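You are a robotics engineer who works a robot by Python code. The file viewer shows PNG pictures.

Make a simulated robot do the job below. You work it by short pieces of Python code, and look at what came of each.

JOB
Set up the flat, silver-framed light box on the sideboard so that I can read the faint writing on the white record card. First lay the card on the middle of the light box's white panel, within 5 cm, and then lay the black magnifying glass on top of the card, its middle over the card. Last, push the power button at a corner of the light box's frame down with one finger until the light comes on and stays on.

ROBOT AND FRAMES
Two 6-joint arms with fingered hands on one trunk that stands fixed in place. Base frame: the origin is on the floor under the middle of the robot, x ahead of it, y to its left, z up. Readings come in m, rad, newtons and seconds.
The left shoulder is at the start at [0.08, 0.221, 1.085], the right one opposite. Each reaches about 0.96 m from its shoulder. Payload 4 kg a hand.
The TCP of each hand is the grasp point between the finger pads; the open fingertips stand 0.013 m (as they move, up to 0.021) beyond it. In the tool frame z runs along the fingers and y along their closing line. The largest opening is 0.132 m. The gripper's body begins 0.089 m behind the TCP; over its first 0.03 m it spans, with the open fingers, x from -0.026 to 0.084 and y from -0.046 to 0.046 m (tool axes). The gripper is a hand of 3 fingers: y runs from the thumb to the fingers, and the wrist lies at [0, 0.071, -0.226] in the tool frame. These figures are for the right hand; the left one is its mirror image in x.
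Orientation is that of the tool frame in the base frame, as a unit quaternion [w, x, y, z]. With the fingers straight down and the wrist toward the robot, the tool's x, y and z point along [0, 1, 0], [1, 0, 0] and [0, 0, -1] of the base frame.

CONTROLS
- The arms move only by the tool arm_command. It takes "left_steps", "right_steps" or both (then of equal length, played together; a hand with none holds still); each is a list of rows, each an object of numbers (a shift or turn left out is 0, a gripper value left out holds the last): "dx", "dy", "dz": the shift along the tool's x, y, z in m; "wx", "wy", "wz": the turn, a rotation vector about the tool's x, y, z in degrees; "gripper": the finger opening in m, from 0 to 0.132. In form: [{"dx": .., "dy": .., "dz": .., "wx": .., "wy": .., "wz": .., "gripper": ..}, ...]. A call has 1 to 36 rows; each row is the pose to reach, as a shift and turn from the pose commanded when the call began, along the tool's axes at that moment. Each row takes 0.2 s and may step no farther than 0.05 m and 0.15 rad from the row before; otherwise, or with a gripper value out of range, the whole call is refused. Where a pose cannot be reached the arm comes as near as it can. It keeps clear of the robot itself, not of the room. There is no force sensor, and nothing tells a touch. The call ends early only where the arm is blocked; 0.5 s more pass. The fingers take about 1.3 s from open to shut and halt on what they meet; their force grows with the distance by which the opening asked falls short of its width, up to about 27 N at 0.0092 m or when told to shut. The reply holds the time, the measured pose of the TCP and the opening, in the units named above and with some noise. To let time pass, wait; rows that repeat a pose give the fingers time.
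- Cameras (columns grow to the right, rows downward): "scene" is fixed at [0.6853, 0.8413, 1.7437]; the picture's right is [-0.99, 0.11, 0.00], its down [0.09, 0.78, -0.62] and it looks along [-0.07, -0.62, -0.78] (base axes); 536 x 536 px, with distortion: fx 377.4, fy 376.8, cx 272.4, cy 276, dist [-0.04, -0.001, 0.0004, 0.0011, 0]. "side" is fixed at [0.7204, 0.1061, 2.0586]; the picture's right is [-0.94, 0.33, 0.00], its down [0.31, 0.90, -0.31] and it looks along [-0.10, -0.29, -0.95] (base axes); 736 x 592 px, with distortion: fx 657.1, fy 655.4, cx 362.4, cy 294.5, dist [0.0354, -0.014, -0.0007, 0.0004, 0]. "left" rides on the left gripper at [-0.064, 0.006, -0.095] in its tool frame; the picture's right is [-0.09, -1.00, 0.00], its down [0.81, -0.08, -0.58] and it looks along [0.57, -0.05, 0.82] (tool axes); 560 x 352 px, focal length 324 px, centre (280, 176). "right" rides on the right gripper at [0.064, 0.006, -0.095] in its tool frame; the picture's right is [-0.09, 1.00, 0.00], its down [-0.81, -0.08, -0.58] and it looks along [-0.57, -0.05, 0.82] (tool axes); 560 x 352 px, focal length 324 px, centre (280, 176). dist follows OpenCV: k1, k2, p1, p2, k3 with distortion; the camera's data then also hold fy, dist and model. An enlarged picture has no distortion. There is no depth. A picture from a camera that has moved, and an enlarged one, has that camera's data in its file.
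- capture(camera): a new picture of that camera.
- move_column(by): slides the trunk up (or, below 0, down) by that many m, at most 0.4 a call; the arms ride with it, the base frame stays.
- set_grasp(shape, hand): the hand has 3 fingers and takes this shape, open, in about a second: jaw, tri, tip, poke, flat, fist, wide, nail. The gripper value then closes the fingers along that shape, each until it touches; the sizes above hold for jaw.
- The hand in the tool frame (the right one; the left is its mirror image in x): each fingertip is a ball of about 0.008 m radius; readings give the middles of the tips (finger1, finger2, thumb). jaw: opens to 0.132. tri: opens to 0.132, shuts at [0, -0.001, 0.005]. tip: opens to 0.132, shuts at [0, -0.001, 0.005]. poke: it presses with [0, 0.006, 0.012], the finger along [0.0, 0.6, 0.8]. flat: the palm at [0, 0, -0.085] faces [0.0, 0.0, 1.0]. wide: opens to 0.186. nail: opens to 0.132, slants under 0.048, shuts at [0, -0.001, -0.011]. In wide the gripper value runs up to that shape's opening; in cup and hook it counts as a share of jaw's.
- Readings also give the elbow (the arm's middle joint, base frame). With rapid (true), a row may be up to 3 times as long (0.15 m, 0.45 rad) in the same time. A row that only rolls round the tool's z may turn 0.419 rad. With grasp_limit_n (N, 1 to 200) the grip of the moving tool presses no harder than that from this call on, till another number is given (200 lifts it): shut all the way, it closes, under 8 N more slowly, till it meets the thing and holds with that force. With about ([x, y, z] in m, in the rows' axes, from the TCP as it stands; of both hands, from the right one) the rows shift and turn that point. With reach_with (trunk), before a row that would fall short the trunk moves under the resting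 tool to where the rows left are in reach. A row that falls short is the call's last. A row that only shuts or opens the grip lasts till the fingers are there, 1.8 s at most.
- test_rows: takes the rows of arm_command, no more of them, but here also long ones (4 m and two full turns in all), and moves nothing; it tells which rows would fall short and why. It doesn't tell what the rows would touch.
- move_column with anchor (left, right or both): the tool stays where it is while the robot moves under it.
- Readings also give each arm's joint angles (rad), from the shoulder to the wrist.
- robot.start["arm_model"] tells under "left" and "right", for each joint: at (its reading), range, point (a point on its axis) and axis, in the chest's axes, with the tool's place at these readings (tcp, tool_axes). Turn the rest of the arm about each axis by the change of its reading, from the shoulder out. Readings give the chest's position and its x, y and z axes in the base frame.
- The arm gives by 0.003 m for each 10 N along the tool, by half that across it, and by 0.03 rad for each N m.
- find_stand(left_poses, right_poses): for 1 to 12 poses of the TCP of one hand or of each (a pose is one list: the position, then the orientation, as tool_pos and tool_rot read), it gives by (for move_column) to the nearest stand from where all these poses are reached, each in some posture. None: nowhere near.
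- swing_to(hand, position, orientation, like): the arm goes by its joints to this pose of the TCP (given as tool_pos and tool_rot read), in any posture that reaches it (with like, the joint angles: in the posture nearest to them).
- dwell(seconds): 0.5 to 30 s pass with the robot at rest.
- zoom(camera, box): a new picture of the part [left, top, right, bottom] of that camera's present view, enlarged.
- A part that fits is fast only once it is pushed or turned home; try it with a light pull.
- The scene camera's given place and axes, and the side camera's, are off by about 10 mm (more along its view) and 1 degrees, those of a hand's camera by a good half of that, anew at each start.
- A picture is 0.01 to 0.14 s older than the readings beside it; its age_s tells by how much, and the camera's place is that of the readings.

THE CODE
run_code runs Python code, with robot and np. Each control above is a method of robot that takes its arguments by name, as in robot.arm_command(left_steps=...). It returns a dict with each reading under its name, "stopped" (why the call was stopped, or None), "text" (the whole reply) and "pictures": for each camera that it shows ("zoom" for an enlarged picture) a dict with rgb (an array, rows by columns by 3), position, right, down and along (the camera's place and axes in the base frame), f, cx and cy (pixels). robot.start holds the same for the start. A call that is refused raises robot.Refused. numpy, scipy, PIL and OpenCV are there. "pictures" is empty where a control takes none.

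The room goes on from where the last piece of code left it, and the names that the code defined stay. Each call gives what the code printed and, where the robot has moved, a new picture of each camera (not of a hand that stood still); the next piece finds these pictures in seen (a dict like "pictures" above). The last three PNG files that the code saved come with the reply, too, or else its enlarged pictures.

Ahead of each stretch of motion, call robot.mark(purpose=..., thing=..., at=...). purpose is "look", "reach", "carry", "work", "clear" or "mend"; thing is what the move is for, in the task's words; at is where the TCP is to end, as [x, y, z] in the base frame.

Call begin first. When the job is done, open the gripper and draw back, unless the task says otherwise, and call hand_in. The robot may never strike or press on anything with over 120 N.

Request:
begin()

```text
The code runs in /workdir/runs/start0.
clock: 0.0
left_tool_pos: [0.5325, 0.6866, 0.6208]
left_tool_rot: [-0.003, 0.686, 0.685, 0.247]
left_width: 0.1319
left_shape: jaw
left_fingertips: [[-0.0118, 0.074, 0.005], [0.0116, 0.0737, 0.0053], [0.0005, -0.0751, 0.0038]]
left_joint angles: [0.716, 0.599, 0.0, 1.22, -0.496, -1.852, -0.723]
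left_elbow: [0.2617, 0.3802, 0.7969]
right_tool_pos: [0.2544, -0.2237, 1.1449]
right_tool_rot: [0.0, 0.707, 0.707, -0.001]
right_width: 0.1319
right_shape: jaw
right_fingertips: [[0.012, 0.0737, 0.0053], [-0.0123, 0.074, 0.0045], [0.0001, -0.0748, 0.0043]]
right_joint angles: [0.023, 1.388, 0.0, 2.265, 0.016, 1.934, -0.012]
right_elbow: [0.452, -0.2282, 1.0553]
trunk travel left (down, up): [-0.338, 0.502]
chest position: [0.0032, 0.0005, 1.0859]
chest axes: [[1.0, -0.0002, -0.0029], [0.0002, 1.0, -0.001], [0.0029, 0.001, 1.0]]
at 0 s; pictures: scene, right, left, side
```

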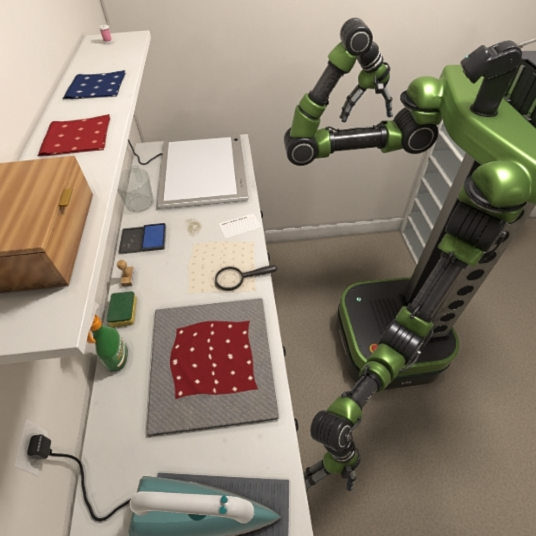

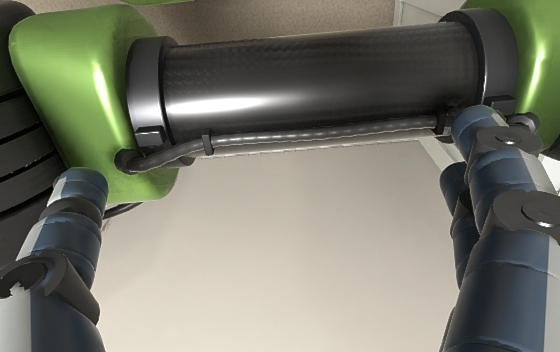

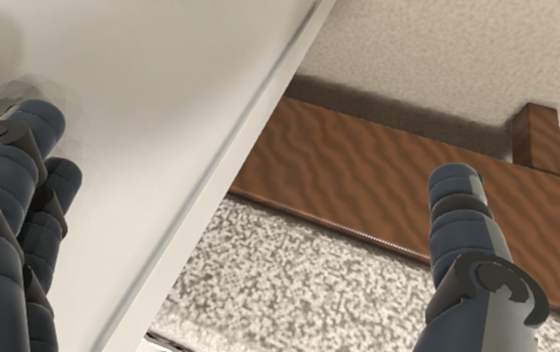

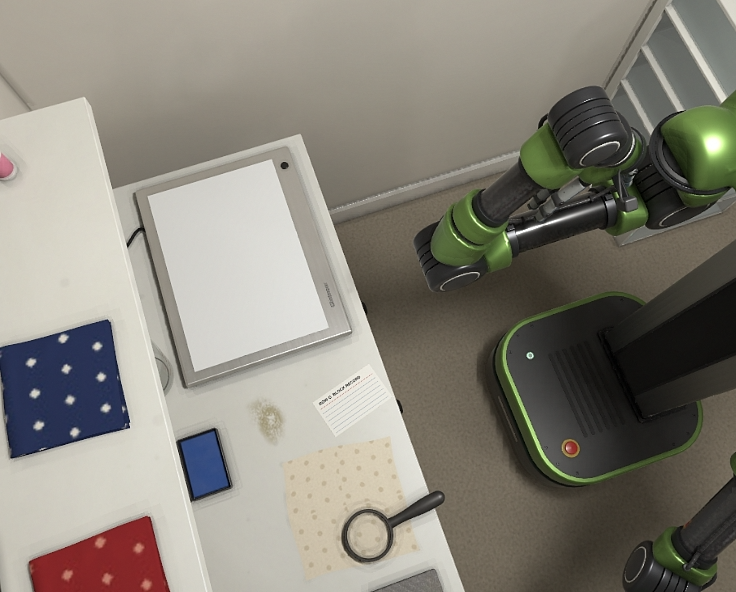

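```python
import numpy as np, cv2, json
from PIL import Image
print(robot.start.keys())
for k,v in robot.start['pictures'].items():
    print(k,{a:(b if a!='rgb' else b.shape) for a,b in v.items()})
print(robot.start['arm_model'])
Z={}
Z['s1']=robot.zoom(camera='side',box=[290,340,420,470])['pictures']['zoom']
Z['s2']=robot.zoom(camera='side',box=[325,465,465,592])['pictures']['zoom']
Z['s3']=robot.zoom(camera='side',box=[110,120,390,400])['pictures']['zoom']
for k,v in Z.items():
    print(k,{a:(b if a!='rgb' else b.shape) for a,b in v.items()})
    Image.fromarray(v['rgb']).save(k+'.png')
```

```text
dict_keys(['stopped', 'text', 'clock', 'left_tool_pos', 'left_tool_rot', 'left_width', 'left_shape', 'left_fingertips', 'left_joint angles', 'left_elbow', 'right_tool_pos', 'right_tool_rot', 'right_width', 'right_shape', 'right_fingertips', 'right_joint angles', 'right_elbow', 'trunk travel left (down, up)', 'chest position', 'chest axes', 'pictures', 'arm_model'])
scene {'position': array([0.6853, 0.8413, 1.7437]), 'right': array([-0.9936,  0.1131,  0.    ]), 'down': array([ 0.0884,  0.777 , -0.6233]), 'along': array([-0.0705, -0.6193, -0.782 ]), 'f': 377.4, 'cx': 272.4, 'cy': 276.0, 'fy': 376.8, 'dist': array([-0.04  , -0.001 ,  0.0004,  0.0011,  0.    ]), 'model': 'radial', 'age_s': 0.064, 'rgb': (536, 536, 3)}
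right {'position': array([ 0.2609, -0.1632,  1.2394]), 'right': array([ 0.9957, -0.0929,  0.0011]), 'down': array([-0.0766, -0.815 ,  0.5745]), 'along': array([-0.0525, -0.572 , -0.8185]), 'f': 324.3, 'cx': 280.0, 'cy': 176.0, 'age_s': 0.035, 'rgb': (352, 560, 3)}
left {'position': array([0.5095, 0.5938, 0.6847]), 'right': array([-0.931 , -0.0234, -0.3643]), 'down': array([-0.3118,  0.5698,  0.7603]), 'along': array([ 0.1898,  0.8215, -0.5377]), 'f': 324.3, 'cx': 280.0, 'cy': 176.0, 'age_s': 0.039, 'rgb': (352, 560, 3)}
side {'position': array([0.7204, 0.1061, 2.0586]), 'right': array([-0.9448,  0.3276,  0.    ]), 'down': array([ 0.3119,  0.8996, -0.3056]), 'along': array([-0.1001, -0.2887, -0.9522]), 'f': 657.1, 'cx': 362.4, 'cy': 294.5, 'fy': 655.4, 'dist': array([ 0.0354, -0.014 , -0.0007,  0.0004,  0.    ]), 'model': 'radial', 'age_s': 0.049, 'rgb': (592, 736, 3)}
{'left': {'at': [0.71524, 0.59917, 0.0, 1.22068, -0.4955, -1.85232, -0.72326], 'range': [[-1.8675, 1.8675], [-1.15192, 2.16421], [0.0, 0.0], [0.03491, 2.56563], [-2.86234, 2.86234], [-2.00713, 2.00713], [-3.00197, 3.00197]], 'point': [[0.0766, 0.2196, 0.1042], [0.0769, 0.2197, 0.0006], [0.125, 0.2614, -0.0921], [0.261, 0.3792, -0.287], [0.3482, 0.4549, -0.2965], [0.5182, 0.6027, -0.2385], [0.4942, 0.6241, -0.3007]], 'axis': [[-0.0029, -0.001, 1.0], [0.6558, -0.755, 0.0011], [0.0, 0.0, 0.0], [0.6558, -0.755, 0.0011], [-0.7309, -0.6353, -0.2493], [0.6667, -0.5868, -0.4595], [0.343, -0.3058, 0.8882]], 'slides': [False, False, False, False, False, False, False], 'tcp': [0.5285, 0.6852, -0.4598], 'tool_axes': [[-0.0618, 0.9361, 0.3462], [0.9385, -0.0635, 0.3394], [0.3397, 0.3459, -0.8746]]}, 'right': {'at': [0.02321, 1.38666, 0.0, 2.26614, 0.01553, 1.934, -0.01292], 'range': [[-1.8675, 1.8675], [-1.15192, 2.16421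], [0.0, 0.0], [0.03491, 2.56563], [-2.86234, 2.86234], [-2.00713, 2.00713], [-3.00197, 3.00197]], 'point': [[0.0766, -0.222, 0.1037], [0.0769, -0.2219, 0.0001], [0.1875, -0.2245, -0.0201], [0.4525, -0.2306, -0.0301], [0.4317, -0.2303, 0.0838], [0.3173, -0.2278, 0.2863], [0.2726, -0.2278, 0.2325]], 'axis': [[0.0029, 0.001, -1.0], [-0.0233, -0.9997, -0.0011], [0.0, 0.0, 0.0], [-0.0233, -0.9997, -0.0011], [-0.4917, 0.0105, 0.8707], [-0.0097, -0.9999, 0.0066], [-0.6393, 0.0011, -0.769]], 'slides': [False, False, False, False, False, False, False], 'tcp': [0.2477, -0.2275, 0.0604], 'tool_axes': [[-0.0003, 1.0, 0.0017], [1.0, 0.0002, 0.0046], [0.0046, 0.0017, -1.0]]}}
s1 {'position': array([0.7204, 0.1061, 2.0586]), 'right': array([-0.9448,  0.3276,  0.    ]), 'down': array([ 0.3119,  0.8996, -0.3056]), 'along': array([-0.1001, -0.2887, -0.9522]), 'f': 2976.9, 'cx': 401.4, 'cy': -206.9, 'age_s': 0.049, 'rgb': (589, 736, 3)}
s2 {'position': array([0.7204, 0.1061, 2.0586]), 'right': array([-0.9448,  0.3276,  0.    ]), 'down': array([ 0.3119,  0.8996, -0.3056]), 'along': array([-0.1001, -0.2887, -0.9522]), 'f': 3068.6, 'cx': 216.1, 'cy': -796.3, 'age_s': 0.049, 'rgb': (589, 736, 3)}
s3 {'position': array([0.7204, 0.1061, 2.0586]), 'right': array([-0.9448,  0.3276,  0.    ]), 'down': array([ 0.3119,  0.8996, -0.3056]), 'along': array([-0.1001, -0.2887, -0.9522]), 'f': 1381.4, 'cx': 603.0, 'cy': 366.5, 'age_s': 0.049, 'rgb': (589, 736, 3)}
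at 0 s; pictures: s1.png, s2.png, s3.png
```

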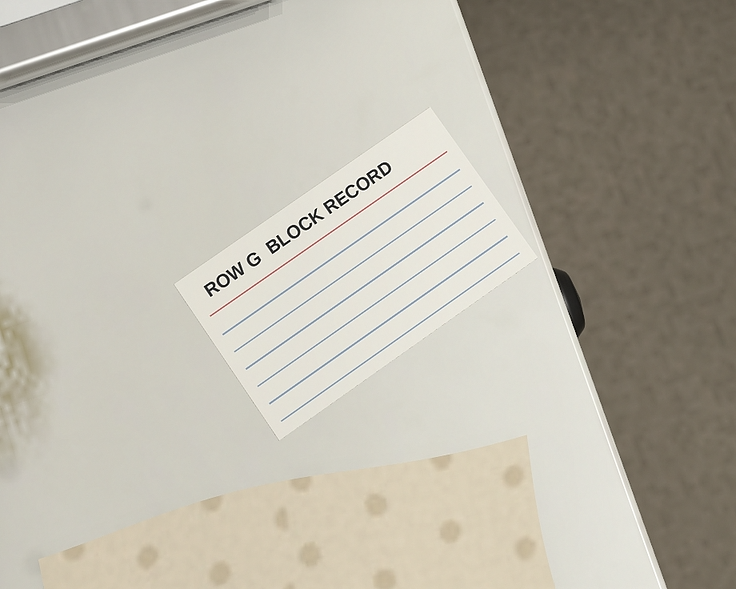

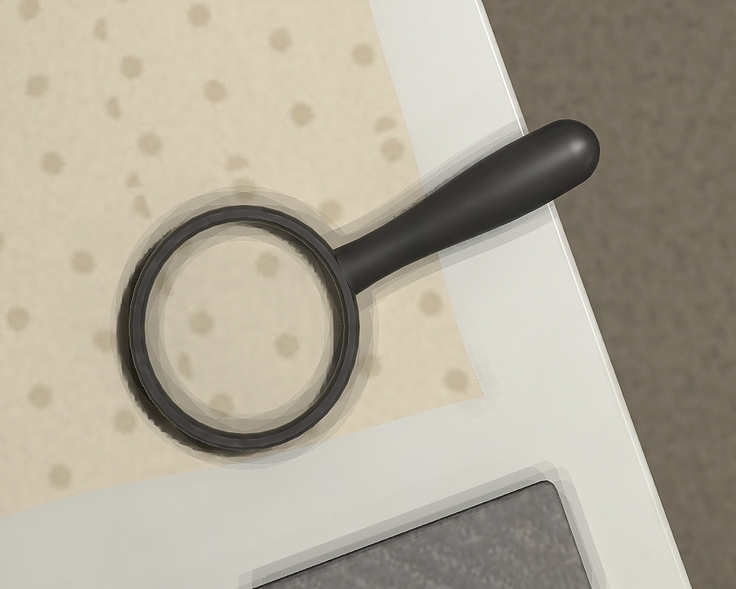

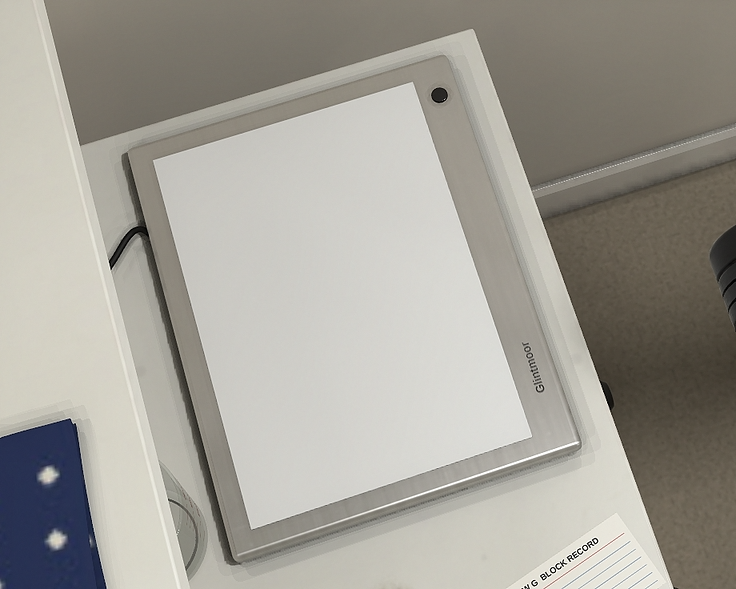

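```python
Z['c1']=robot.zoom(camera='scene',box=[195,190,285,262])['pictures']['zoom']
Z['c2']=robot.zoom(camera='scene',box=[200,240,290,312])['pictures']['zoom']
Z['c3']=robot.zoom(camera='scene',box=[145,120,275,224])['pictures']['zoom']
for k in ['c1','c2','c3']:
    v=Z[k]
    print(k,{a:(b if a!='rgb' else b.shape) for a,b in v.items()})
    Image.fromarray(v['rgb']).save(k+'.png')
```

```text
c1 {'position': array([0.6853, 0.8413, 1.7437]), 'right': array([-0.9936,  0.1131,  0.    ]), 'down': array([ 0.0884,  0.777 , -0.6233]), 'along': array([-0.0705, -0.6193, -0.782 ]), 'f': 2239.2, 'cx': 461.2, 'cy': 566.4, 'age_s': 0.064, 'rgb': (536, 536, 3)}
c2 {'position': array([0.6853, 0.8413, 1.7437]), 'right': array([-0.9936,  0.1131,  0.    ]), 'down': array([ 0.0884,  0.777 , -0.6233]), 'along': array([-0.0705, -0.6193, -0.782 ]), 'f': 2243.5, 'cx': 431.5, 'cy': 267.9, 'age_s': 0.064, 'rgb': (536, 536, 3)}
c3 {'position': array([0.6853, 0.8413, 1.7437]), 'right': array([-0.9936,  0.1131,  0.    ]), 'down': array([ 0.0884,  0.777 , -0.6233]), 'along': array([-0.0705, -0.6193, -0.782 ]), 'f': 1534.4, 'cx': 525.2, 'cy': 695.7, 'age_s': 0.064, 'rgb': (536, 536, 3)}
at 0 s; pictures: c1.png, c2.png, c3.png
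```

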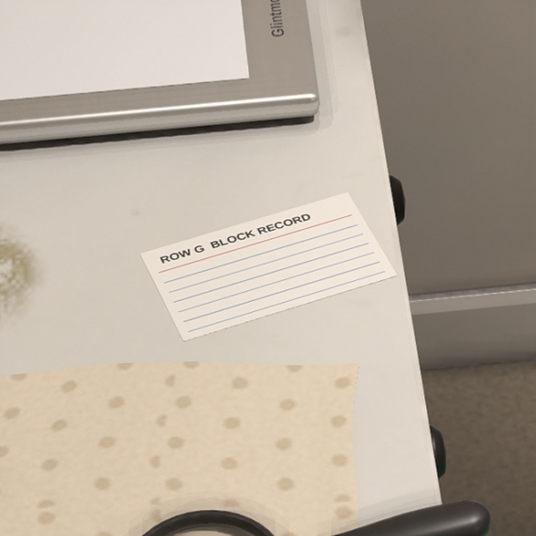

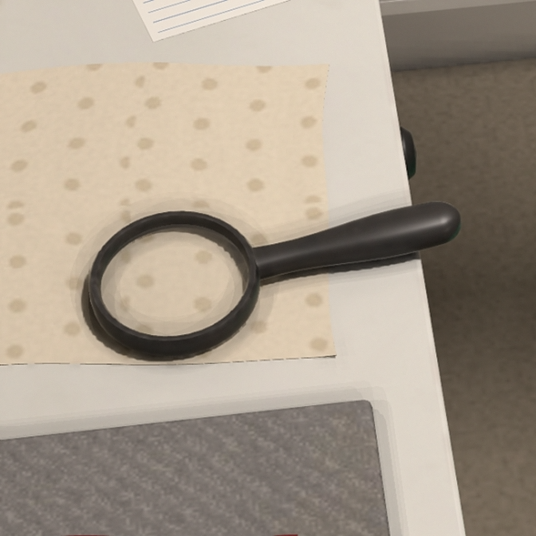

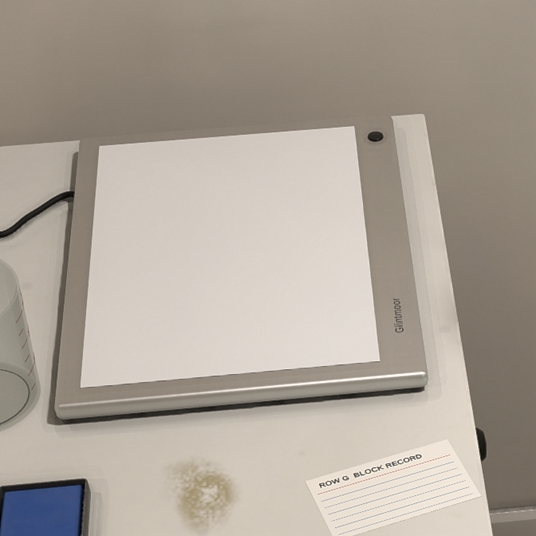

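```python
def ray(p,uv):
    u,v=uv
    x=(u-p['cx'])/p['f']; y=(v-p['cy'])/p.get('fy',p['f'])
    if 'dist' in p:
        K=np.array([[p['f'],0,p['cx']],[0,p.get('fy',p['f']),p['cy']],[0,0,1]])
        x,y=cv2.undistortPoints(np.array([[[u,v]]],float),K,np.array(p['dist'],float))[0,0]
    d=np.array(p['along'])+x*np.array(p['right'])+y*np.array(p['down'])
    return np.array(p['position'],float),d/np.linalg.norm(d)
def tri(*obs):
    A=np.zeros((3,3));b=np.zeros(3);rs=[ray(p,uv) for p,uv in obs]
    for o,d in rs:
        M=np.eye(3)-np.outer(d,d);A+=M;b+=M@o
    X=np.linalg.solve(A,b)
    return X,[float(np.linalg.norm(np.cross(X-o,d))) for o,d in rs]
def onz(p,uv,z):
    o,d=ray(p,uv);return o+d*(z-o[2])/d[2]
def proj(p,X):
    d=np.array(X)-p['position']
    c=np.array([d@p['right'],d@p['down'],d@p['along']])
    if 'dist' in p:
        K=np.array([[p['f'],0,p['cx']],[0,p.get('fy',p['f']),p['cy']],[0,0,1]])
        return cv2.projectPoints(c[None],np.zeros(3),np.zeros(3),K,np.array(p['dist'],float))[0][0,0]
    return np.array([p['cx']+p['f']*c[0]/c[2],p['cy']+p['f']*c[1]/c[2]])
np.set_printoptions(precision=4,suppress=True)
obs={
'cTL':(('s1',(175,285)),('c1',(140.5,253))),
'cTR':(('s1',(430,107)),('c1',(348,192.5))),
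'cBR':(('s1',(537,258)),('c1',(397,274))),
'cBL':(('s1',(279.5,440)),('c1',(184,341))),
'cloth_fr':(('s1',(527,435)),('c1',(359,365))),
'cloth_fl':(('s2',(484,396)),('c2',(335,355.5))),
'p1':(('s3',(153,159.5)),('c3',(99,146))),
'p2':(('s3',(412.5,82)),('c3',(353.5,126.5))),
'p3':(('s3',(532,436.5)),('c3',(380,360.5))),
'p4':(('s3',(252.5,529)),('c3',(80.5,387))),
'btn':(('s3',(439.5,95)),('c3',(375.5,135.5))),
'tabcorner':(('s3',(472,29)),('c3',(423.5,114))),
'lens':(('s2',(244,327)),('c2',(174,276))),
'hend':(('s2',(568,151)),('c2',(437,224))),
}
P={}
for k,o in obs.items():
    P[k],e=tri(*[(Z[a],uv) for a,uv in o]);print(k,P[k],np.round(e,4))
for a,b in [('cTL','cTR'),('cTR','cBR'),('cBR','cBL'),('cBL','cTL'),('p1','p2'),('p2','p3'),('p3','p4'),('p4','p1')]:
    print(a,b,np.linalg.norm(P[a]-P[b]))
```

```text
cTL [ 0.7537 -0.088   0.8765] [0.0058 0.0058]
cTR [ 0.6348 -0.1222  0.879 ] [0.0058 0.0058]
cBR [ 0.6143 -0.0507  0.8811] [0.0051 0.0051]
cBL [ 0.7328 -0.0174  0.876 ] [0.0051 0.0051]
cloth_fr [0.6409 0.0124 0.8776] [0.0049 0.0049]
cloth_fl [0.656  0.2047 0.8795] [0.0032 0.0032]
p1 [ 0.9391 -0.5763  0.8909] [0.0113 0.0113]
p2 [ 0.6867 -0.569   0.9006] [0.0107 0.0107]
p3 [ 0.6842 -0.2049  0.8994] [0.0066 0.0066]
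p4 [ 0.9364 -0.2073  0.8917] [0.0078 0.0078]
btn [ 0.6663 -0.5462  0.9031] [0.0101 0.0101]
tabcorner [ 0.6146 -0.6166  0.8816] [0.0104 0.0104]
lens [0.7298 0.1543 0.888 ] [0.0034 0.0034]
hend [0.5986 0.1359 0.8879] [0.0037 0.0037]
cTL cTR 0.12369964655914363
cTR cBR 0.07438417892859102
cBR cBL 0.1232551845949796
cBL cTL 0.07361930031637816
p1 p2 0.25264186590290594
p2 p3 0.36412251989843514
p3 p4 0.25235435123583455
p4 p1 0.36897834666968066
at 0 s; pictures: none, as the robot has not moved
```

```python
Z['c4']=robot.zoom(camera='scene',box=[320,30,420,130])['pictures']['zoom']
Z['c5']=robot.zoom(camera='scene',box=[280,400,380,500])['pictures']['zoom']
Z['c6']=robot.zoom(camera='scene',box=[80,10,180,110])['pictures']['zoom']
Z['s4']=robot.zoom(camera='side',box=[0,80,150,200])['pictures']['zoom']
for k in ['c4','c5']:
    Image.fromarray(Z[k]['rgb']).save(k+'.png')
a=Z['c6']['rgb'];b=Z['s4']['rgb']
im=np.zeros((589,536+736,3),np.uint8);im[:536,:536]=a;im[:,536:]=b
Image.fromarray(im).save('shelf.png')
S0=robot.start['pictures']
print(tri((S0['side'],(86,98)),(S0['scene'],(150,32))))
print('knob',tri((Z['s1'],(581,310)),(Z['c1'],(404,203))))
```

```text
(array([ 0.9022, -0.482 ,  1.3269]), [0.010520983444740097, 0.01052098344474007])
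knob (array([ 0.6127, -0.0166,  0.9637]), [0.004429713434332654, 0.004429713434332875])
at 0 s; pictures: c4.png, c5.png, shelf.png
```

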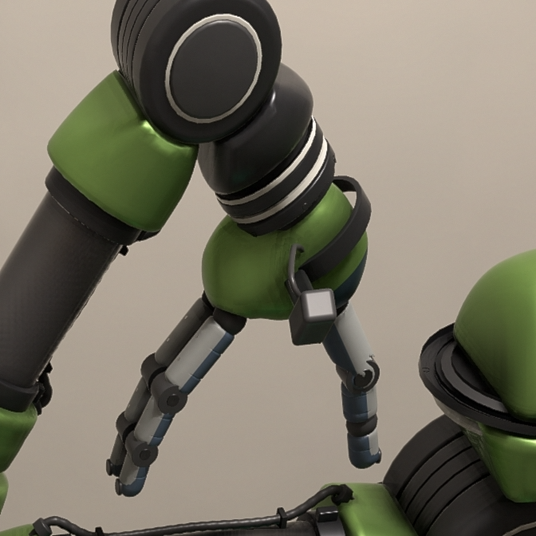

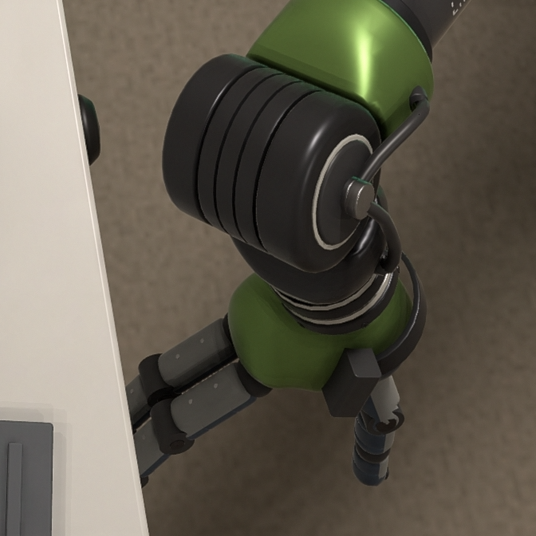

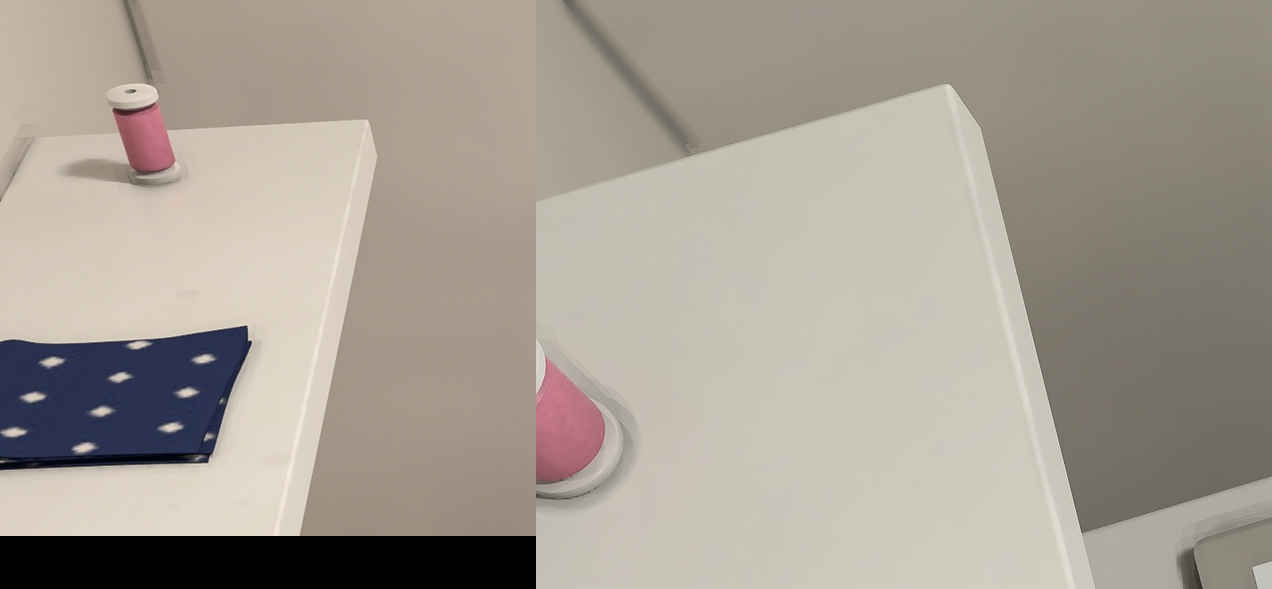

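```python
from scipy.spatial.transform import Rotation as Rot
from scipy.optimize import least_squares
def q2R(q): return Rot.from_quat([q[1],q[2],q[3],q[0]]).as_matrix()
def R2q(R):
    x,y,z,w=Rot.from_matrix(R).as_quat();return [float(w),float(x),float(y),float(z)]
def tips(r,h='right'):
    R=q2R(r[h+'_tool_rot']);return np.array(r[h+'_tool_pos'])+np.array(r[h+'_fingertips'])@R.T
print(tips(robot.start),tips(robot.start,'left'))
for t in tips(robot.start): print(proj(Z['c4'],t))
for t in tips(robot.start,'left'): print(proj(Z['c5'],t))
print('knob',tri((Z['s1'],(581,310)),(Z['c1'],(443,452))))
print('knob2',tri((Z['s3'],(612,398)),(Z['c1'],(404,203))))
def corr(p,c):
    q=dict(p);R=Rot.from_rotvec(c[3:6]).as_matrix()
    q['position']=np.array(p['position'])+c[:3]
    for k in('right','down','along'): q[k]=R@np.array(p[k])
    return q
obs['shelf']=(('s4',(412,85)),('c6',(367,121)))
names=list(obs)
tabpts=['cTL','cTR','cBR','cBL','cloth_fr','cloth_fl','tabcorner']
known=[('c4',(131,485),tips(robot.start)[0]),('c4',(365,457),tips(robot.start)[2]),('c5',(371,472),tips(robot.start,'left')[2])]
P['shelf']=np.array([.9,-.48,1.32])
def res(x):
    C={'s':x[:6],'c':x[6:12]};X={n:x[14+3*i:17+3*i] for i,n in enumerate(names)}
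    r=[]
    for k in C: r+=list(C[k][:3]/0.008)+list(C[k][3:]/0.011)
    for n in names:
        for a,uv in obs[n]:
            r+=list((proj(corr(Z[a],C[a[0]]),X[n])-uv)/(4 if n in('lens','hend') else 1.2))
    for n in tabpts: r.append((X[n][2]-x[12])/0.0007)
    for n in['p1','p2','p3','p4']: r.append((X[n][2]-x[13])/0.0005)
    for a,uv,t in known: r+=list((proj(corr(Z[a],C[a[0]]),t)-uv)/4)
    return np.array(r)
x0=np.r_[np.zeros(12),.87,.89,np.concatenate([P[n] for n in names])]
s=least_squares(res,x0);print(s.cost,s.x[:14]);cov=np.linalg.inv(s.jac.T@s.jac);print(np.sqrt(np.diag(cov))[:17])
P1={n:s.x[14+3*i:17+3*i] for i,n in enumerate(names)}
for n in names: print(n,P1[n])
CS,CC=s.x[:6],s.x[6:12]
for a,b in [('cTL','cTR'),('cTR','cBR'),('cBR','cBL'),('cBL','cTL'),('p1','p2'),('p2','p3'),('p3','p4'),('p4','p1')]:
    print(a,b,np.linalg.norm(P1[a]-P1[b]))
for a,uv in [('s1',(458,0)),('s1',(665,589)),('s2',(482,0)),('s2',(691,589))]:
    print(onz(corr(Z[a],CS),uv,s.x[12]))
print('knob',tri((corr(Z['s1'],CS),(581,310)),(corr(Z['c1'],CC),(443,452))))
print('knob2',tri((corr(Z['s3'],CS),(612,398)),(corr(Z['c1'],CC),(404,203))))
```

```text
[[ 0.3281 -0.2117  1.1395]
 [ 0.3284 -0.236   1.1403]
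 [ 0.1796 -0.2236  1.1407]] [[0.6045 0.6726 0.6371]
 [0.6029 0.6947 0.6447]
 [0.4631 0.693  0.5926]]
[155.6713 495.2521]
[145.7836 473.0579]
[390.5646 468.6074]
[ 88.1391 459.1696]
[ 98.9448 506.7397]
[361.0438 484.2669]
knob (array([ 0.5906, -0.0415,  0.7408]), [0.005154748426659246, 0.005154748426659326])
knob2 (array([ 0.5913, -0.2582,  0.7442]), [0.006704019753025354, 0.006704019753025235])
4.80492881072468 [ 0.0006  0.0014  0.003  -0.0046 -0.0011  0.0027  0.0003  0.0038 -0.0034
 -0.003  -0.0063 -0.0163  0.8696  0.8909]
[0.0044 0.0075 0.0053 0.007  0.0038 0.0031 0.0044 0.0036 0.0037 0.003
 0.0035 0.003  0.0133 0.013  0.0021 0.0136 0.0132]
cTL [ 0.7506 -0.0943  0.8697]
cTR [ 0.6304 -0.1294  0.8694]
cBR [ 0.61   -0.0575  0.8699]
cBL [ 0.7301 -0.0228  0.8694]
cloth_fr [0.6375 0.0071 0.8692]
cloth_fl [0.654  0.2011 0.8699]
p1 [ 0.9332 -0.5841  0.8909]
p2 [ 0.6795 -0.5835  0.8909]
p3 [ 0.6796 -0.213   0.8909]
p4 [ 0.9329 -0.213   0.8909]
btn [ 0.659  -0.5604  0.8931]
tabcorner [ 0.606  -0.6333  0.8696]
lens [0.7282 0.1504 0.8811]
hend [0.5954 0.1317 0.8774]
shelf [ 0.8966 -0.4862  1.3326]
cTL cTR 0.1252228387310612
cTR cBR 0.07473762260390757
cBR cBL 0.1249642540723791
cBL cTL 0.07436497985454946
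p1 p2 0.2536461768410187
p2 p3 0.3704523495675664
p3 p4 0.25335855098444243
p4 p1 0.3711099660687467
[ 0.605  -0.168   0.8696]
[0.6067 0.0795 0.8696]
[0.6057 0.0706 0.8696]
[0.6066 0.2853 0.8696]
knob (array([ 0.5866, -0.0487,  0.7281]), [0.0002807043398719045, 0.0002807043398718378])
knob2 (array([ 0.5856, -0.2686,  0.731 ]), [0.00022077871743604366, 0.00022077871743632162])
at 0 s; pictures: none, as the robot has not moved
```

```python
AM=robot.start['arm_model']['right']
def fk(q,chest=None):
    pts=np.array(AM['point']);ax=np.array(AM['axis']);T=np.eye(4);out=[]
    for i in range(7):
        out.append((T@np.r_[pts[i],1])[:3])
        if i==2: continue
        R=Rot.from_rotvec(ax[i]/np.linalg.norm(ax[i])*(q[i]-AM['at'][i])).as_matrix()
        A=np.eye(4);A[:3,:3]=R;A[:3,3]=pts[i]-R@pts[i];T=T@A
    c=np.array(robot.start['chest position']) if chest is None else np.array(chest)
    Rc=np.array(robot.start['chest axes']).T
    return c+Rc@(T@np.r_[AM['tcp'],1])[:3],Rc@T[:3,:3]@np.array(AM['tool_axes']).T,[c+Rc@o for o in out]
idx=[0,1,3,4,5,6]
def ik(p,R,q0):
    def f(x):
        q=np.zeros(7);q[idx]=x;a,b,_=fk(q)
        return np.r_[a-p,0.3*Rot.from_matrix(b@R.T).as_rotvec()]
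    lo=np.array(AM['range'])[idx,0];hi=np.array(AM['range'])[idx,1]
    s=least_squares(f,np.clip(np.array(q0)[idx],lo+1e-4,hi-1e-4),bounds=(lo,hi))
    q=np.zeros(7);q[idx]=s.x;return q,np.linalg.norm(s.fun)
def RY(yaw,pitch):
    y,p=np.radians([yaw,pitch]);h=np.array([np.cos(y),np.sin(y),0]);u=np.array([0,0,1.])
    z=h*np.cos(p)-u*np.sin(p);yy=h*np.sin(p)+u*np.cos(p)
    return np.c_[np.cross(yy,z),yy,z]
def fing(w): return np.array([0,w/2+0.008,0.005])
def thumb(w): return np.array([0,-w/2-0.009,0.004])
print(fk(robot.start['right_joint angles'])[:2])
ax=np.array([np.cos(np.radians(16.3)),np.sin(np.radians(16.3)),0]);near=(P1['cTR']+P1['cBR'])/2
q=np.array(robot.start['right_joint angles'])
R=RY(16.3,48);p=near+0.05*ax+[0,0,0.008]-R@fing(0.105)
poses=[('drag0',p,R),('drag1',p-0.05*ax,R)]
for th in(20,10,0): poses.append(('pinch%d'%th,near-0.038*ax,RY(16.3,th)))
poses+=[('lift',near-0.038*ax+[0,0,0.1],RY(10,10)),('lay',np.array([.765,-.398,.94]),RY(0,25)),('lay2',np.array([.765,-.398,.92]),RY(0,55)),
 ('mag',np.array([.63,.137,.885]),RY(98,90)),('mag',np.array([.63,.137,.885]),RY(-82,90)),('magput',np.array([.71,-.398,.905]),RY(-90,90)),('btn',np.array([.659,-.56,.905]),RY(-30,55))]
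for n,p,R in poses:
    q1,e=ik(p,R,q)
    print(n,p,q1,round(e,4),'elbow',fk(q1)[2][3],'wrist',fk(q1)[2][5])
    if not n.startswith('mag'): q=q1
```

```text
(array([ 0.2511, -0.2271,  1.1463]), array([[-0.    ,  1.    ,  0.0019],
       [ 1.    , -0.0001, -0.0001],
       [-0.0001,  0.0019, -1.    ]]))
drag0 [ 0.6218 -0.093   0.8409] [ 0.3866  1.0579  0.      2.5656 -0.6468  2.0071 -1.0012] 0.4565 elbow [ 0.3999 -0.3517  0.9351] wrist [ 0.2842 -0.3046  1.2557]
drag1 [ 0.5738 -0.107   0.8409] [ 0.3107  1.2128  0.      2.5656 -0.412   2.0071 -0.7592] 0.4229 elbow [ 0.4271 -0.333   0.9902] wrist [ 0.2625 -0.28    1.2877]
pinch20 [ 0.5837 -0.1041  0.8697] [-0.1378  0.2046  0.      2.3794 -2.8623  2.0071 -3.002 ] 0.0697 elbow [ 0.1924 -0.2058  0.7265] wrist [ 0.4036 -0.1767  0.9967]
pinch10 [ 0.5837 -0.1041  0.8697] [-0.1307  0.1972  0.      2.4328 -2.8623  1.9869 -3.002 ] 0.0709 elbow [ 0.1898 -0.207   0.7257] wrist [ 0.3887 -0.181   1.0053]
pinch0 [ 0.5837 -0.1041  0.8697] [-0.1328  0.0815  0.      2.4482 -2.8623  1.7262 -3.002 ] 0.0836 elbow [ 0.1479 -0.2123  0.7153] wrist [ 0.3734 -0.1824  0.9735]
lift [ 0.5837 -0.1041  0.9697] [-0.1004  0.3122  0.      2.4751 -2.8623  2.0071 -3.002 ] 0.07 elbow [ 0.2307 -0.2063  0.7408] wrist [ 0.3841 -0.191   1.0484]
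lay [ 0.765 -0.398  0.94 ] [ 0.2913  0.774   0.      1.7085 -2.8623  2.0071 -3.002 ] 0.096 elbow [ 0.3572 -0.3046  0.8444] wrist [ 0.5864 -0.3735  1.0916]
lay2 [ 0.765 -0.398  0.92 ] [ 0.2682  1.4616  0.      0.3958 -2.8623  2.0071 -3.002 ] 0.1448 elbow [ 0.4435 -0.3214  1.0829] wrist [ 0.7701 -0.4114  1.1432]
mag [0.63  0.137 0.885] [-0.7233  1.5435  0.      0.0349 -2.8623  2.0071 -3.002 ] 0.3904 elbow [0.3619 0.0273 1.1138] wrist [0.6186 0.2537 1.0785]
mag [0.63  0.137 0.885] [-0.4761  1.0262  0.      1.2271 -2.447   1.8953 -0.8832] 0.0 elbow [ 0.3827 -0.0654  0.9243] wrist [0.6399 0.067  1.1105]
magput [ 0.71  -0.398  0.905] [ 0.3722  1.5246  0.      0.2243 -2.4287  2.0071 -1.7133] 0.0339 elbow [ 0.4306 -0.3584  1.1067] wrist [ 0.7503 -0.4834  1.1299]
btn [ 0.659 -0.56   0.905] [ 0.5781  1.5673  0.      0.1677 -2.8623  2.0071 -3.002 ] 0.1288 elbow [ 0.3942 -0.4265  1.1227] wrist [ 0.6818 -0.6144  1.1412]
at 0 s; pictures: none, as the robot has not moved
```

```python
import time
rng=np.random.default_rng(0)
LO=np.array(AM['range'])[:,0];HI=np.array(AM['range'])[:,1]
_pts=np.array(AM['point']);_ax=np.array(AM['axis']);_at=np.array(AM['at'])
_K=[]
for a in _ax:
    a=a/(np.linalg.norm(a)+1e-12);_K.append(np.array([[0,-a[2],a[1]],[a[2],0,-a[0]],[-a[1],a[0],0]]))
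CH=np.array(robot.start['chest position']);RC=np.array(robot.start['chest axes']).T
def fk2(q,dz=0):
    R=RC.copy();t=CH+[0,0,dz];ps=[];as_=[]
    for i in idx:
        ps.append(t+R@_pts[i]);as_.append(R@_ax[i])
        d=q[i]-_at[i];A=np.eye(3)+np.sin(d)*_K[i]+(1-np.cos(d))*_K[i]@_K[i]
        t=t+R@(_pts[i]-A@_pts[i]);R=R@A
    return t+R@np.array(AM['tcp']),R@np.array(AM['tool_axes']).T,np.array(ps),np.array(as_)
def ik2(p,R,q0,dz=0,lim=False,n=60):
    q=np.array(q0,float)
    for _ in range(n):
        a,b,ps,as_=fk2(q,dz);e=np.r_[p-a,0.3*Rot.from_matrix(R@b.T).as_rotvec()]
        if np.linalg.norm(e)<1e-5: break
        J=np.r_[np.cross(as_,a-ps).T,0.3*as_.T]
        d=J.T@np.linalg.solve(J@J.T+1e-4*np.eye(6),e);d*=min(1,0.4/np.abs(d).max())
        q[idx]+=d
        if lim: q=np.clip(q,LO,HI)
    return q,np.linalg.norm(e)
def allik(p,R,dz=0):
    out=[]
    for _ in range(25):
        q0=rng.uniform(LO,HI);q0[0]=0;q0[1]=.8;q0[3]=1.5
        q,e=ik2(p,R,q0,dz);q=(q+np.pi)%(2*np.pi)-np.pi
        if e<1e-3 and q[3]>-.3 and abs(q[0])<1.8 and not any(np.abs(q-o).max()<.05 for o in out): out.append(q)
    return out
for n,p,R in poses:
    print(n,p)
    for q in allik(p,R): print('   ',q,'OK' if np.all((q>=LO-1e-6)&(q<=HI+1e-6)) else 'limit')
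```

```text
drag0 [ 0.6218 -0.093   0.8409]
    [-0.222   0.5781  0.      1.9735 -3.1382  2.5169  3.0818] limit
    [-0.2221  0.578   0.      1.9734  0.0036 -2.5166 -0.0596] limit
drag1 [ 0.5738 -0.107   0.8409]
    [-0.2144  0.4941  0.      2.1472 -3.1371  2.6066  3.0752] limit
    [-0.2144  0.4941  0.      2.1471  0.0046 -2.6064 -0.0662] limit
pinch20 [ 0.5837 -0.1041  0.8697]
    [-0.1976  0.2533  0.      2.3818  0.0507 -2.1125 -0.0493] limit
    [-0.1975  0.2533  0.      2.3819 -3.0909  2.1129  3.0922] limit
pinch10 [ 0.5837 -0.1041  0.8697]
    [-0.1912  0.12    0.      2.4185 -3.0794  1.8422  3.0865] limit
    [-0.1914  0.1199  0.      2.4184  0.0621 -1.8418 -0.0549] OK
pinch0 [ 0.5837 -0.1041  0.8697]
    [-0.1863 -0.0059  0.      2.417   0.0753 -1.541  -0.0656] OK
    [-0.1862 -0.0058  0.      2.4172 -3.0663  1.5415  3.0759] limit
lift [ 0.5837 -0.1041  0.9697]
    [-0.2662  0.41    0.      2.475   3.0694  2.1879 -3.1133] limit
    [-0.2663  0.4099  0.      2.4749 -0.0722 -2.1875  0.0284] limit
lay [ 0.765 -0.398  0.94 ]
    [ 0.3328  0.8101  0.      1.6609 -2.9854  2.051   2.9104] limit
    [ 0.3327  0.81    0.      1.6608  0.1562 -2.0507 -0.2311] limit
lay2 [ 0.765 -0.398  0.92 ]
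    [0.28   1.1101 0.     1.1629 3.1072 2.3568 2.8381] limit
    [ 0.2799  1.11    0.      1.1629 -0.0343 -2.3565 -0.3033] limit
mag [0.63  0.137 0.885]
    [-0.6709  1.2237  0.      0.8024  2.3473  2.2514  1.6553] limit
    [-0.6709  1.2237  0.      0.8024 -0.7941 -2.2512 -1.4861] limit
mag [0.63  0.137 0.885]
    [-0.4762  1.0261  0.      1.2272  0.6946 -1.8951  2.2585] OK
    [-0.4761  1.0262  0.      1.2271 -2.447   1.8953 -0.8832] OK
magput [ 0.71  -0.398  0.905]
    [ 0.3736  1.2051  0.      0.905   0.8396 -2.2079  1.6832] limit
    [ 0.3737  1.2052  0.      0.9048 -2.3021  2.2081 -1.4586] limit
btn [ 0.659 -0.56   0.905]
    [ 0.5295  0.9873  0.      1.3842 -0.001  -2.4588 -0.0068] limit
    [0.5295 0.9874 0.     1.3842 3.1404 2.4591 3.1346] limit
at 0 s; pictures: none, as the robot has not moved
```

```python
def RT(yaw,pitch,roll=0):
    # thumb on top (tool y downward/backward); roll about tool z
    return RY(yaw,pitch)@Rot.from_euler('z',180+roll,degrees=True).as_matrix()
def ok(q): return bool(np.all((q>=LO-1e-6)&(q<=HI+1e-6)))
for yaw in(25,30,35):
    print('yaw',yaw)
    R=RT(yaw,48);p=near+0.05*ax+[0,0,0.008]-R@thumb(0.105)
    poses=[('hover',p+[-.02,0,.04],R),('drag0',p,R),('drag1',p-0.05*ax,R)]
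    for th in(30,15,8,0): poses.append(('pinch%d'%th,near-0.038*ax,RT(yaw,th)))
    poses+=[('lift',near-0.038*ax+[0,0,0.1],RT(yaw,15)),('lay',np.array([.765,-.398,.94]),RT(yaw-16,25)),('lay2',np.array([.765,-.398,.92]),RT(yaw-16,55))]
    for n,p,R in poses:
        for q in allik(p,R):
            if q[5]>0: print('  ',n,q,ok(q))
for n,p,R in [('mag',np.array([.63,.137,.885]),RT(8,th,-90)) for th in(90,70,55)]+[('mag+',np.array([.63,.137,.885]),RT(8,th,90)) for th in(90,70,55)]+[('put',np.array([.70,-.398,.905]),RT(0,th,-90)) for th in(90,70,55)]+[('btn',np.array([.659,-.56,.905]),RT(y,60)) for y in (0,30)]:
    for q in allik(p,R):
        if q[5]>0: print(n,R[:,1],q,ok(q))
print('wall',onz(corr(S0['side'],CS),(430,198),0),onz(corr(S0['scene'],CC),(330,233),0))
```

```text
yaw 25
   hover [-0.1046  0.2423  0.      2.3352 -2.7848  1.178  -0.1897] True
   drag0 [-0.0989  0.1945  0.      2.2362 -2.7519  1.0425 -0.2531] True
   drag1 [-0.0693  0.0863  0.      2.3838 -2.728   1.0861 -0.2553] True
   pinch30 [-0.0675 -0.0379  0.      2.3807 -2.5389  0.6776 -0.4251] True
   pinch15 [-0.0606 -0.1526  0.      2.2854 -1.8397  0.3526 -1.12  ] True
   pinch8 [-0.0643 -0.1787  0.      2.2186 -1.2127  0.3358 -1.7442] True
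   pinch0 [-0.0737 -0.1873  0.      2.1284 -0.6749  0.4506 -2.2779] True
   lift [-0.0606  0.0343  0.      2.4487 -2.4575  0.5547 -0.4409] True
   lay [ 0.4392  0.5116  0.      1.7673 -2.108   0.6838 -0.7418] True
   lay2 [ 0.3903  0.7469  0.      1.657  -2.5715  1.1994 -0.3853] True
yaw 30
   hover [-0.0463  0.2591  0.      2.3083 -2.6318  1.2018 -0.271 ] True
   drag0 [-0.0438  0.2133  0.      2.2089 -2.5955  1.0771 -0.3529] True
   drag1 [-0.0067  0.1075  0.      2.3561 -2.568   1.1248 -0.3509] True
   pinch30 [-0.0068 -0.0162  0.      2.3568 -2.3399  0.7445 -0.5515] True
   pinch15 [ 0.0023 -0.1283  0.      2.2622 -1.7043  0.4773 -1.1801] True
   pinch8 [-0.0026 -0.1548  0.      2.1965 -1.2541  0.4607 -1.6263] True
   pinch0 [-0.015  -0.1647  0.      2.1078 -0.81    0.5415 -2.0644] True
   lift [ 0.0023  0.0552  0.      2.4229 -2.2362  0.6172 -0.5639] True
   lay [ 0.4711  0.5392  0.      1.7184 -1.963   0.7559 -0.8327] True
   lay2 [ 0.415   0.7657  0.      1.6176 -2.4618  1.2272 -0.464 ] True
yaw 35
   hover [ 0.0064  0.2813  0.      2.2723 -2.4883  1.2325 -0.3474] True
   drag0 [ 0.0061  0.2379  0.      2.1727 -2.4515  1.1203 -0.4436] True
   drag1 [ 0.049   0.1346  0.      2.3198 -2.4221  1.1718 -0.4358] True
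   pinch30 [ 0.0474  0.0115  0.      2.3253 -2.1738  0.8209 -0.6469] True
   pinch15 [ 0.0582 -0.0973  0.      2.2317 -1.6109  0.5979 -1.1997] True
   pinch8 [ 0.0523 -0.1241  0.      2.1673 -1.26    0.5808 -1.545 ] True
   pinch0 [ 0.0375 -0.1357  0.      2.0804 -0.8895  0.6385 -1.9076] True
   lift [ 0.0582  0.0818  0.      2.3893 -2.0531  0.6878 -0.6527] True
   lay [ 0.4992  0.5714  0.      1.6608 -1.8386  0.833  -0.9073] True
   lay2 [ 0.4372  0.788   0.      1.5709 -2.3584  1.2601 -0.5411] True
mag [ 0.1392 -0.9903  0.    ] [-0.4761  1.0262  0.      1.2272 -2.447   1.8953 -0.8832] True
mag [ 0.1392 -0.9903  0.    ] [-0.5218  0.8392  0.      1.5865 -2.604   1.7994 -1.0206] True
mag [ 0.1392 -0.9903  0.    ] [-0.56    0.6967  0.      1.7851 -2.72    1.6603 -1.1562] True
mag+ [-0.1392  0.9903 -0.    ] [-0.6709  1.2237  0.      0.8024  2.3473  2.2514  1.6553] False
mag+ [-0.1392  0.9903 -0.    ] [-0.7335  0.9888  0.      1.2611  2.1764  2.1688  1.6868] False
mag+ [-0.1392  0.9903 -0.    ] [-0.7838  0.8425  0.      1.477   2.0817  2.0403  1.7906] False
put [ 0. -1.  0.] [ 0.3792  1.1719  0.      0.9771 -2.2792  2.2372 -1.4256] False
put [ 0. -1.  0.] [ 0.4271  0.9571  0.      1.402  -2.1837  2.1299 -1.4958] False
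put [ 0. -1.  0.] [ 0.4665  0.81    0.      1.6221 -2.1338  1.9923 -1.6141] True
btn [-0.866 -0.    -0.5  ] [ 0.6961  0.7229  0.      1.7104 -2.4776  1.3601 -0.4408] True
btn [-0.75  -0.433 -0.5  ] [ 0.7819  0.8867  0.      1.3674 -2.0052  1.596  -0.846 ] True
wall [ 0.1727 -0.7851  0.    ] [ 0.0995 -0.8434  0.    ]
at 0 s; pictures: none, as the robot has not moved
```

```python
from scipy.spatial.transform import Slerp
cur=robot.start
def pose(r,h='right'): return np.array(r[h+'_tool_pos']),q2R(r[h+'_tool_rot'])
def mkrows(p0,R0,traj):
    rows=[]
    for p,R,w in traj:
        d=R0.T@(p-p0);v=Rot.from_matrix(R0.T@R).as_rotvec(degrees=True)
        row=dict(dx=d[0],dy=d[1],dz=d[2],wx=v[0],wy=v[1],wz=v[2])
        if w is not None: row['gripper']=w
        rows.append({k:round(float(x),5) for k,x in row.items()})
    return rows
def show(traj,q,dz=0):
    pp,RR=fk2(q,dz)[:2]
    for p,R,w in traj:
        q,e=ik2(p,R,q,dz);ps=fk2(q,dz)[2]
        print(np.round(p,3),'st %.3f %.3f'%(np.linalg.norm(p-pp),Rot.from_matrix(RR.T@R).magnitude()),np.round(q[idx],2),ok(q),'elb',np.round(ps[2],2),'wr',np.round(ps[4],2),None if w is None else round(w,3));pp,RR=p,R
    return q
q0=np.array(robot.start['right_joint angles']);p0,R0=pose(robot.start)
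Rh=RT(30,48);ph=near+0.05*ax+[0,0,0.008]-Rh@thumb(0.105)+np.array([-.025,-.01,.05])
qh=[q for q in allik(ph,Rh) if q[5]>0][0]
print('joint path')
for t in np.linspace(0,1,13):
    p,R,ps,_=fk2(q0+(qh-q0)*t);print(np.round(p,3),np.round(R[:,2],2),'elb',np.round(ps[2],2),'wr',np.round(ps[4],2))
print('straight',Rot.from_matrix(R0.T@Rh).as_rotvec(degrees=True))
sl=Slerp([0,1],Rot.from_matrix([R0,Rh]))
tr=[(p0+(ph-p0)*t,sl(t).as_matrix(),None) for t in np.linspace(0,1,21)[1:]]
show(tr,q0)
```

```text
joint path
[ 0.251 -0.227  1.146] [ 0. -0. -1.] elb [ 0.46 -0.23  1.06] wr [ 0.32 -0.23  1.37]
[ 0.248 -0.185  1.136] [-0.13  0.13 -0.98] elb [ 0.45 -0.23  1.02] wr [ 0.34 -0.23  1.35]
[ 0.253 -0.142  1.132] [-0.22  0.27 -0.94] elb [ 0.44 -0.23  0.99] wr [ 0.37 -0.23  1.32]
[ 0.27  -0.101  1.13 ] [-0.27  0.42 -0.87] elb [ 0.43 -0.23  0.95] wr [ 0.38 -0.23  1.29]
[ 0.297 -0.063  1.127] [-0.26  0.55 -0.79] elb [ 0.42 -0.22  0.92] wr [ 0.4  -0.22  1.26]
[ 0.333 -0.032  1.121] [-0.22  0.67 -0.71] elb [ 0.4  -0.22  0.89] wr [ 0.41 -0.22  1.23]
[ 0.378 -0.01   1.109] [-0.12  0.75 -0.65] elb [ 0.38 -0.22  0.86] wr [ 0.42 -0.22  1.2 ]
[0.426 0.001 1.09 ] [-0.    0.8  -0.61] elb [ 0.36 -0.22  0.83] wr [ 0.43 -0.22  1.17]
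[0.475 0.    1.062] [ 0.14  0.8  -0.59] elb [ 0.34 -0.22  0.81] wr [ 0.44 -0.22  1.14]
[ 0.521 -0.012  1.026] [ 0.28  0.75 -0.6 ] elb [ 0.31 -0.22  0.79] wr [ 0.44 -0.22  1.11]
[ 0.559 -0.036  0.983] [ 0.41  0.65 -0.64] elb [ 0.28 -0.22  0.77] wr [ 0.44 -0.22  1.07]
[ 0.586 -0.071  0.937] [ 0.51  0.51 -0.69] elb [ 0.25 -0.22  0.75] wr [ 0.43 -0.22  1.04]
[ 0.601 -0.114  0.889] [ 0.58  0.33 -0.74] elb [ 0.22 -0.22  0.74] wr [ 0.43 -0.22  1.01]
straight [ 14.6067  54.3666 141.2512]
[ 0.272 -0.218  1.132] st 0.027 0.133 [ 0.06  1.32  2.25 -0.08  2.   -0.02] True elb [ 0.45 -0.24  1.03] wr [ 0.34 -0.24  1.36] None
[ 0.289 -0.213  1.119] st 0.022 0.133 [ 0.11  1.26  2.24 -0.18  2.05 -0.04] False elb [ 0.45 -0.26  1.01] wr [ 0.36 -0.25  1.34] None
[ 0.306 -0.207  1.107] st 0.022 0.133 [ 0.15  1.21  2.24 -0.29  2.08 -0.07] False elb [ 0.44 -0.27  0.99] wr [ 0.38 -0.26  1.33] None
[ 0.324 -0.202  1.094] st 0.022 0.133 [ 0.18  1.15  2.24 -0.4   2.11 -0.1 ] False elb [ 0.43 -0.29  0.97] wr [ 0.39 -0.28  1.31] None
[ 0.341 -0.196  1.081] st 0.022 0.133 [ 0.21  1.09  2.24 -0.52  2.13 -0.14] False elb [ 0.42 -0.3   0.95] wr [ 0.4  -0.29  1.29] None
[ 0.358 -0.191  1.068] st 0.022 0.133 [ 0.24  1.04  2.24 -0.65  2.14 -0.19] False elb [ 0.41 -0.3   0.93] wr [ 0.4  -0.3   1.27] None
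[ 0.376 -0.185  1.056] st 0.022 0.133 [ 0.26  0.98  2.25 -0.78  2.14 -0.24] False elb [ 0.4  -0.31  0.91] wr [ 0.41 -0.31  1.25] None
[ 0.393 -0.18   1.043] st 0.022 0.133 [ 0.28  0.93  2.26 -0.92  2.13 -0.28] False elb [ 0.39 -0.31  0.89] wr [ 0.41 -0.32  1.23] None
[ 0.41  -0.174  1.03 ] st 0.022 0.133 [ 0.29  0.87  2.27 -1.05  2.11 -0.33] False elb [ 0.38 -0.31  0.87] wr [ 0.42 -0.32  1.22] None
[ 0.428 -0.169  1.017] st 0.022 0.133 [ 0.3   0.81  2.29 -1.19  2.07 -0.37] False elb [ 0.37 -0.31  0.86] wr [ 0.42 -0.32  1.2 ] None
[ 0.445 -0.163  1.004] st 0.022 0.133 [ 0.3   0.75  2.3  -1.32  2.03 -0.4 ] False elb [ 0.35 -0.3   0.84] wr [ 0.42 -0.32  1.18] None
[ 0.463 -0.158  0.992] st 0.022 0.133 [ 0.29  0.69  2.32 -1.46  1.98 -0.43] True elb [ 0.34 -0.3   0.82] wr [ 0.42 -0.32  1.16] None
[ 0.48  -0.152  0.979] st 0.022 0.133 [ 0.28  0.63  2.34 -1.6   1.92 -0.45] True elb [ 0.32 -0.29  0.81] wr [ 0.41 -0.32  1.14] None
[ 0.497 -0.147  0.966] st 0.022 0.133 [ 0.26  0.57  2.35 -1.73  1.85 -0.47] True elb [ 0.31 -0.28  0.79] wr [ 0.41 -0.31  1.12] None
[ 0.515 -0.141  0.953] st 0.022 0.133 [ 0.23  0.51  2.37 -1.87  1.77 -0.47] True elb [ 0.29 -0.27  0.78] wr [ 0.41 -0.3   1.1 ] None
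[ 0.532 -0.136  0.941] st 0.022 0.133 [ 0.19  0.45  2.38 -2.01  1.67 -0.47] True elb [ 0.27 -0.26  0.76] wr [ 0.41 -0.29  1.08] None
[ 0.549 -0.13   0.928] st 0.022 0.133 [ 0.15  0.39  2.38 -2.15  1.57 -0.45] True elb [ 0.26 -0.25  0.75] wr [ 0.41 -0.27  1.06] None
[ 0.567 -0.125  0.915] st 0.022 0.133 [ 0.1   0.35  2.37 -2.3   1.47 -0.41] True elb [ 0.24 -0.24  0.75] wr [ 0.42 -0.26  1.04] None
[ 0.584 -0.119  0.902] st 0.022 0.133 [ 0.04  0.3   2.36 -2.45  1.35 -0.35] True elb [ 0.23 -0.23  0.74] wr [ 0.42 -0.24  1.03] None
[ 0.601 -0.114  0.889] st 0.022 0.133 [-0.02  0.27  2.33 -2.61  1.24 -0.26] True elb [ 0.22 -0.22  0.74] wr [ 0.43 -0.22  1.01] None
at 0 s; pictures: none, as the robot has not moved
```

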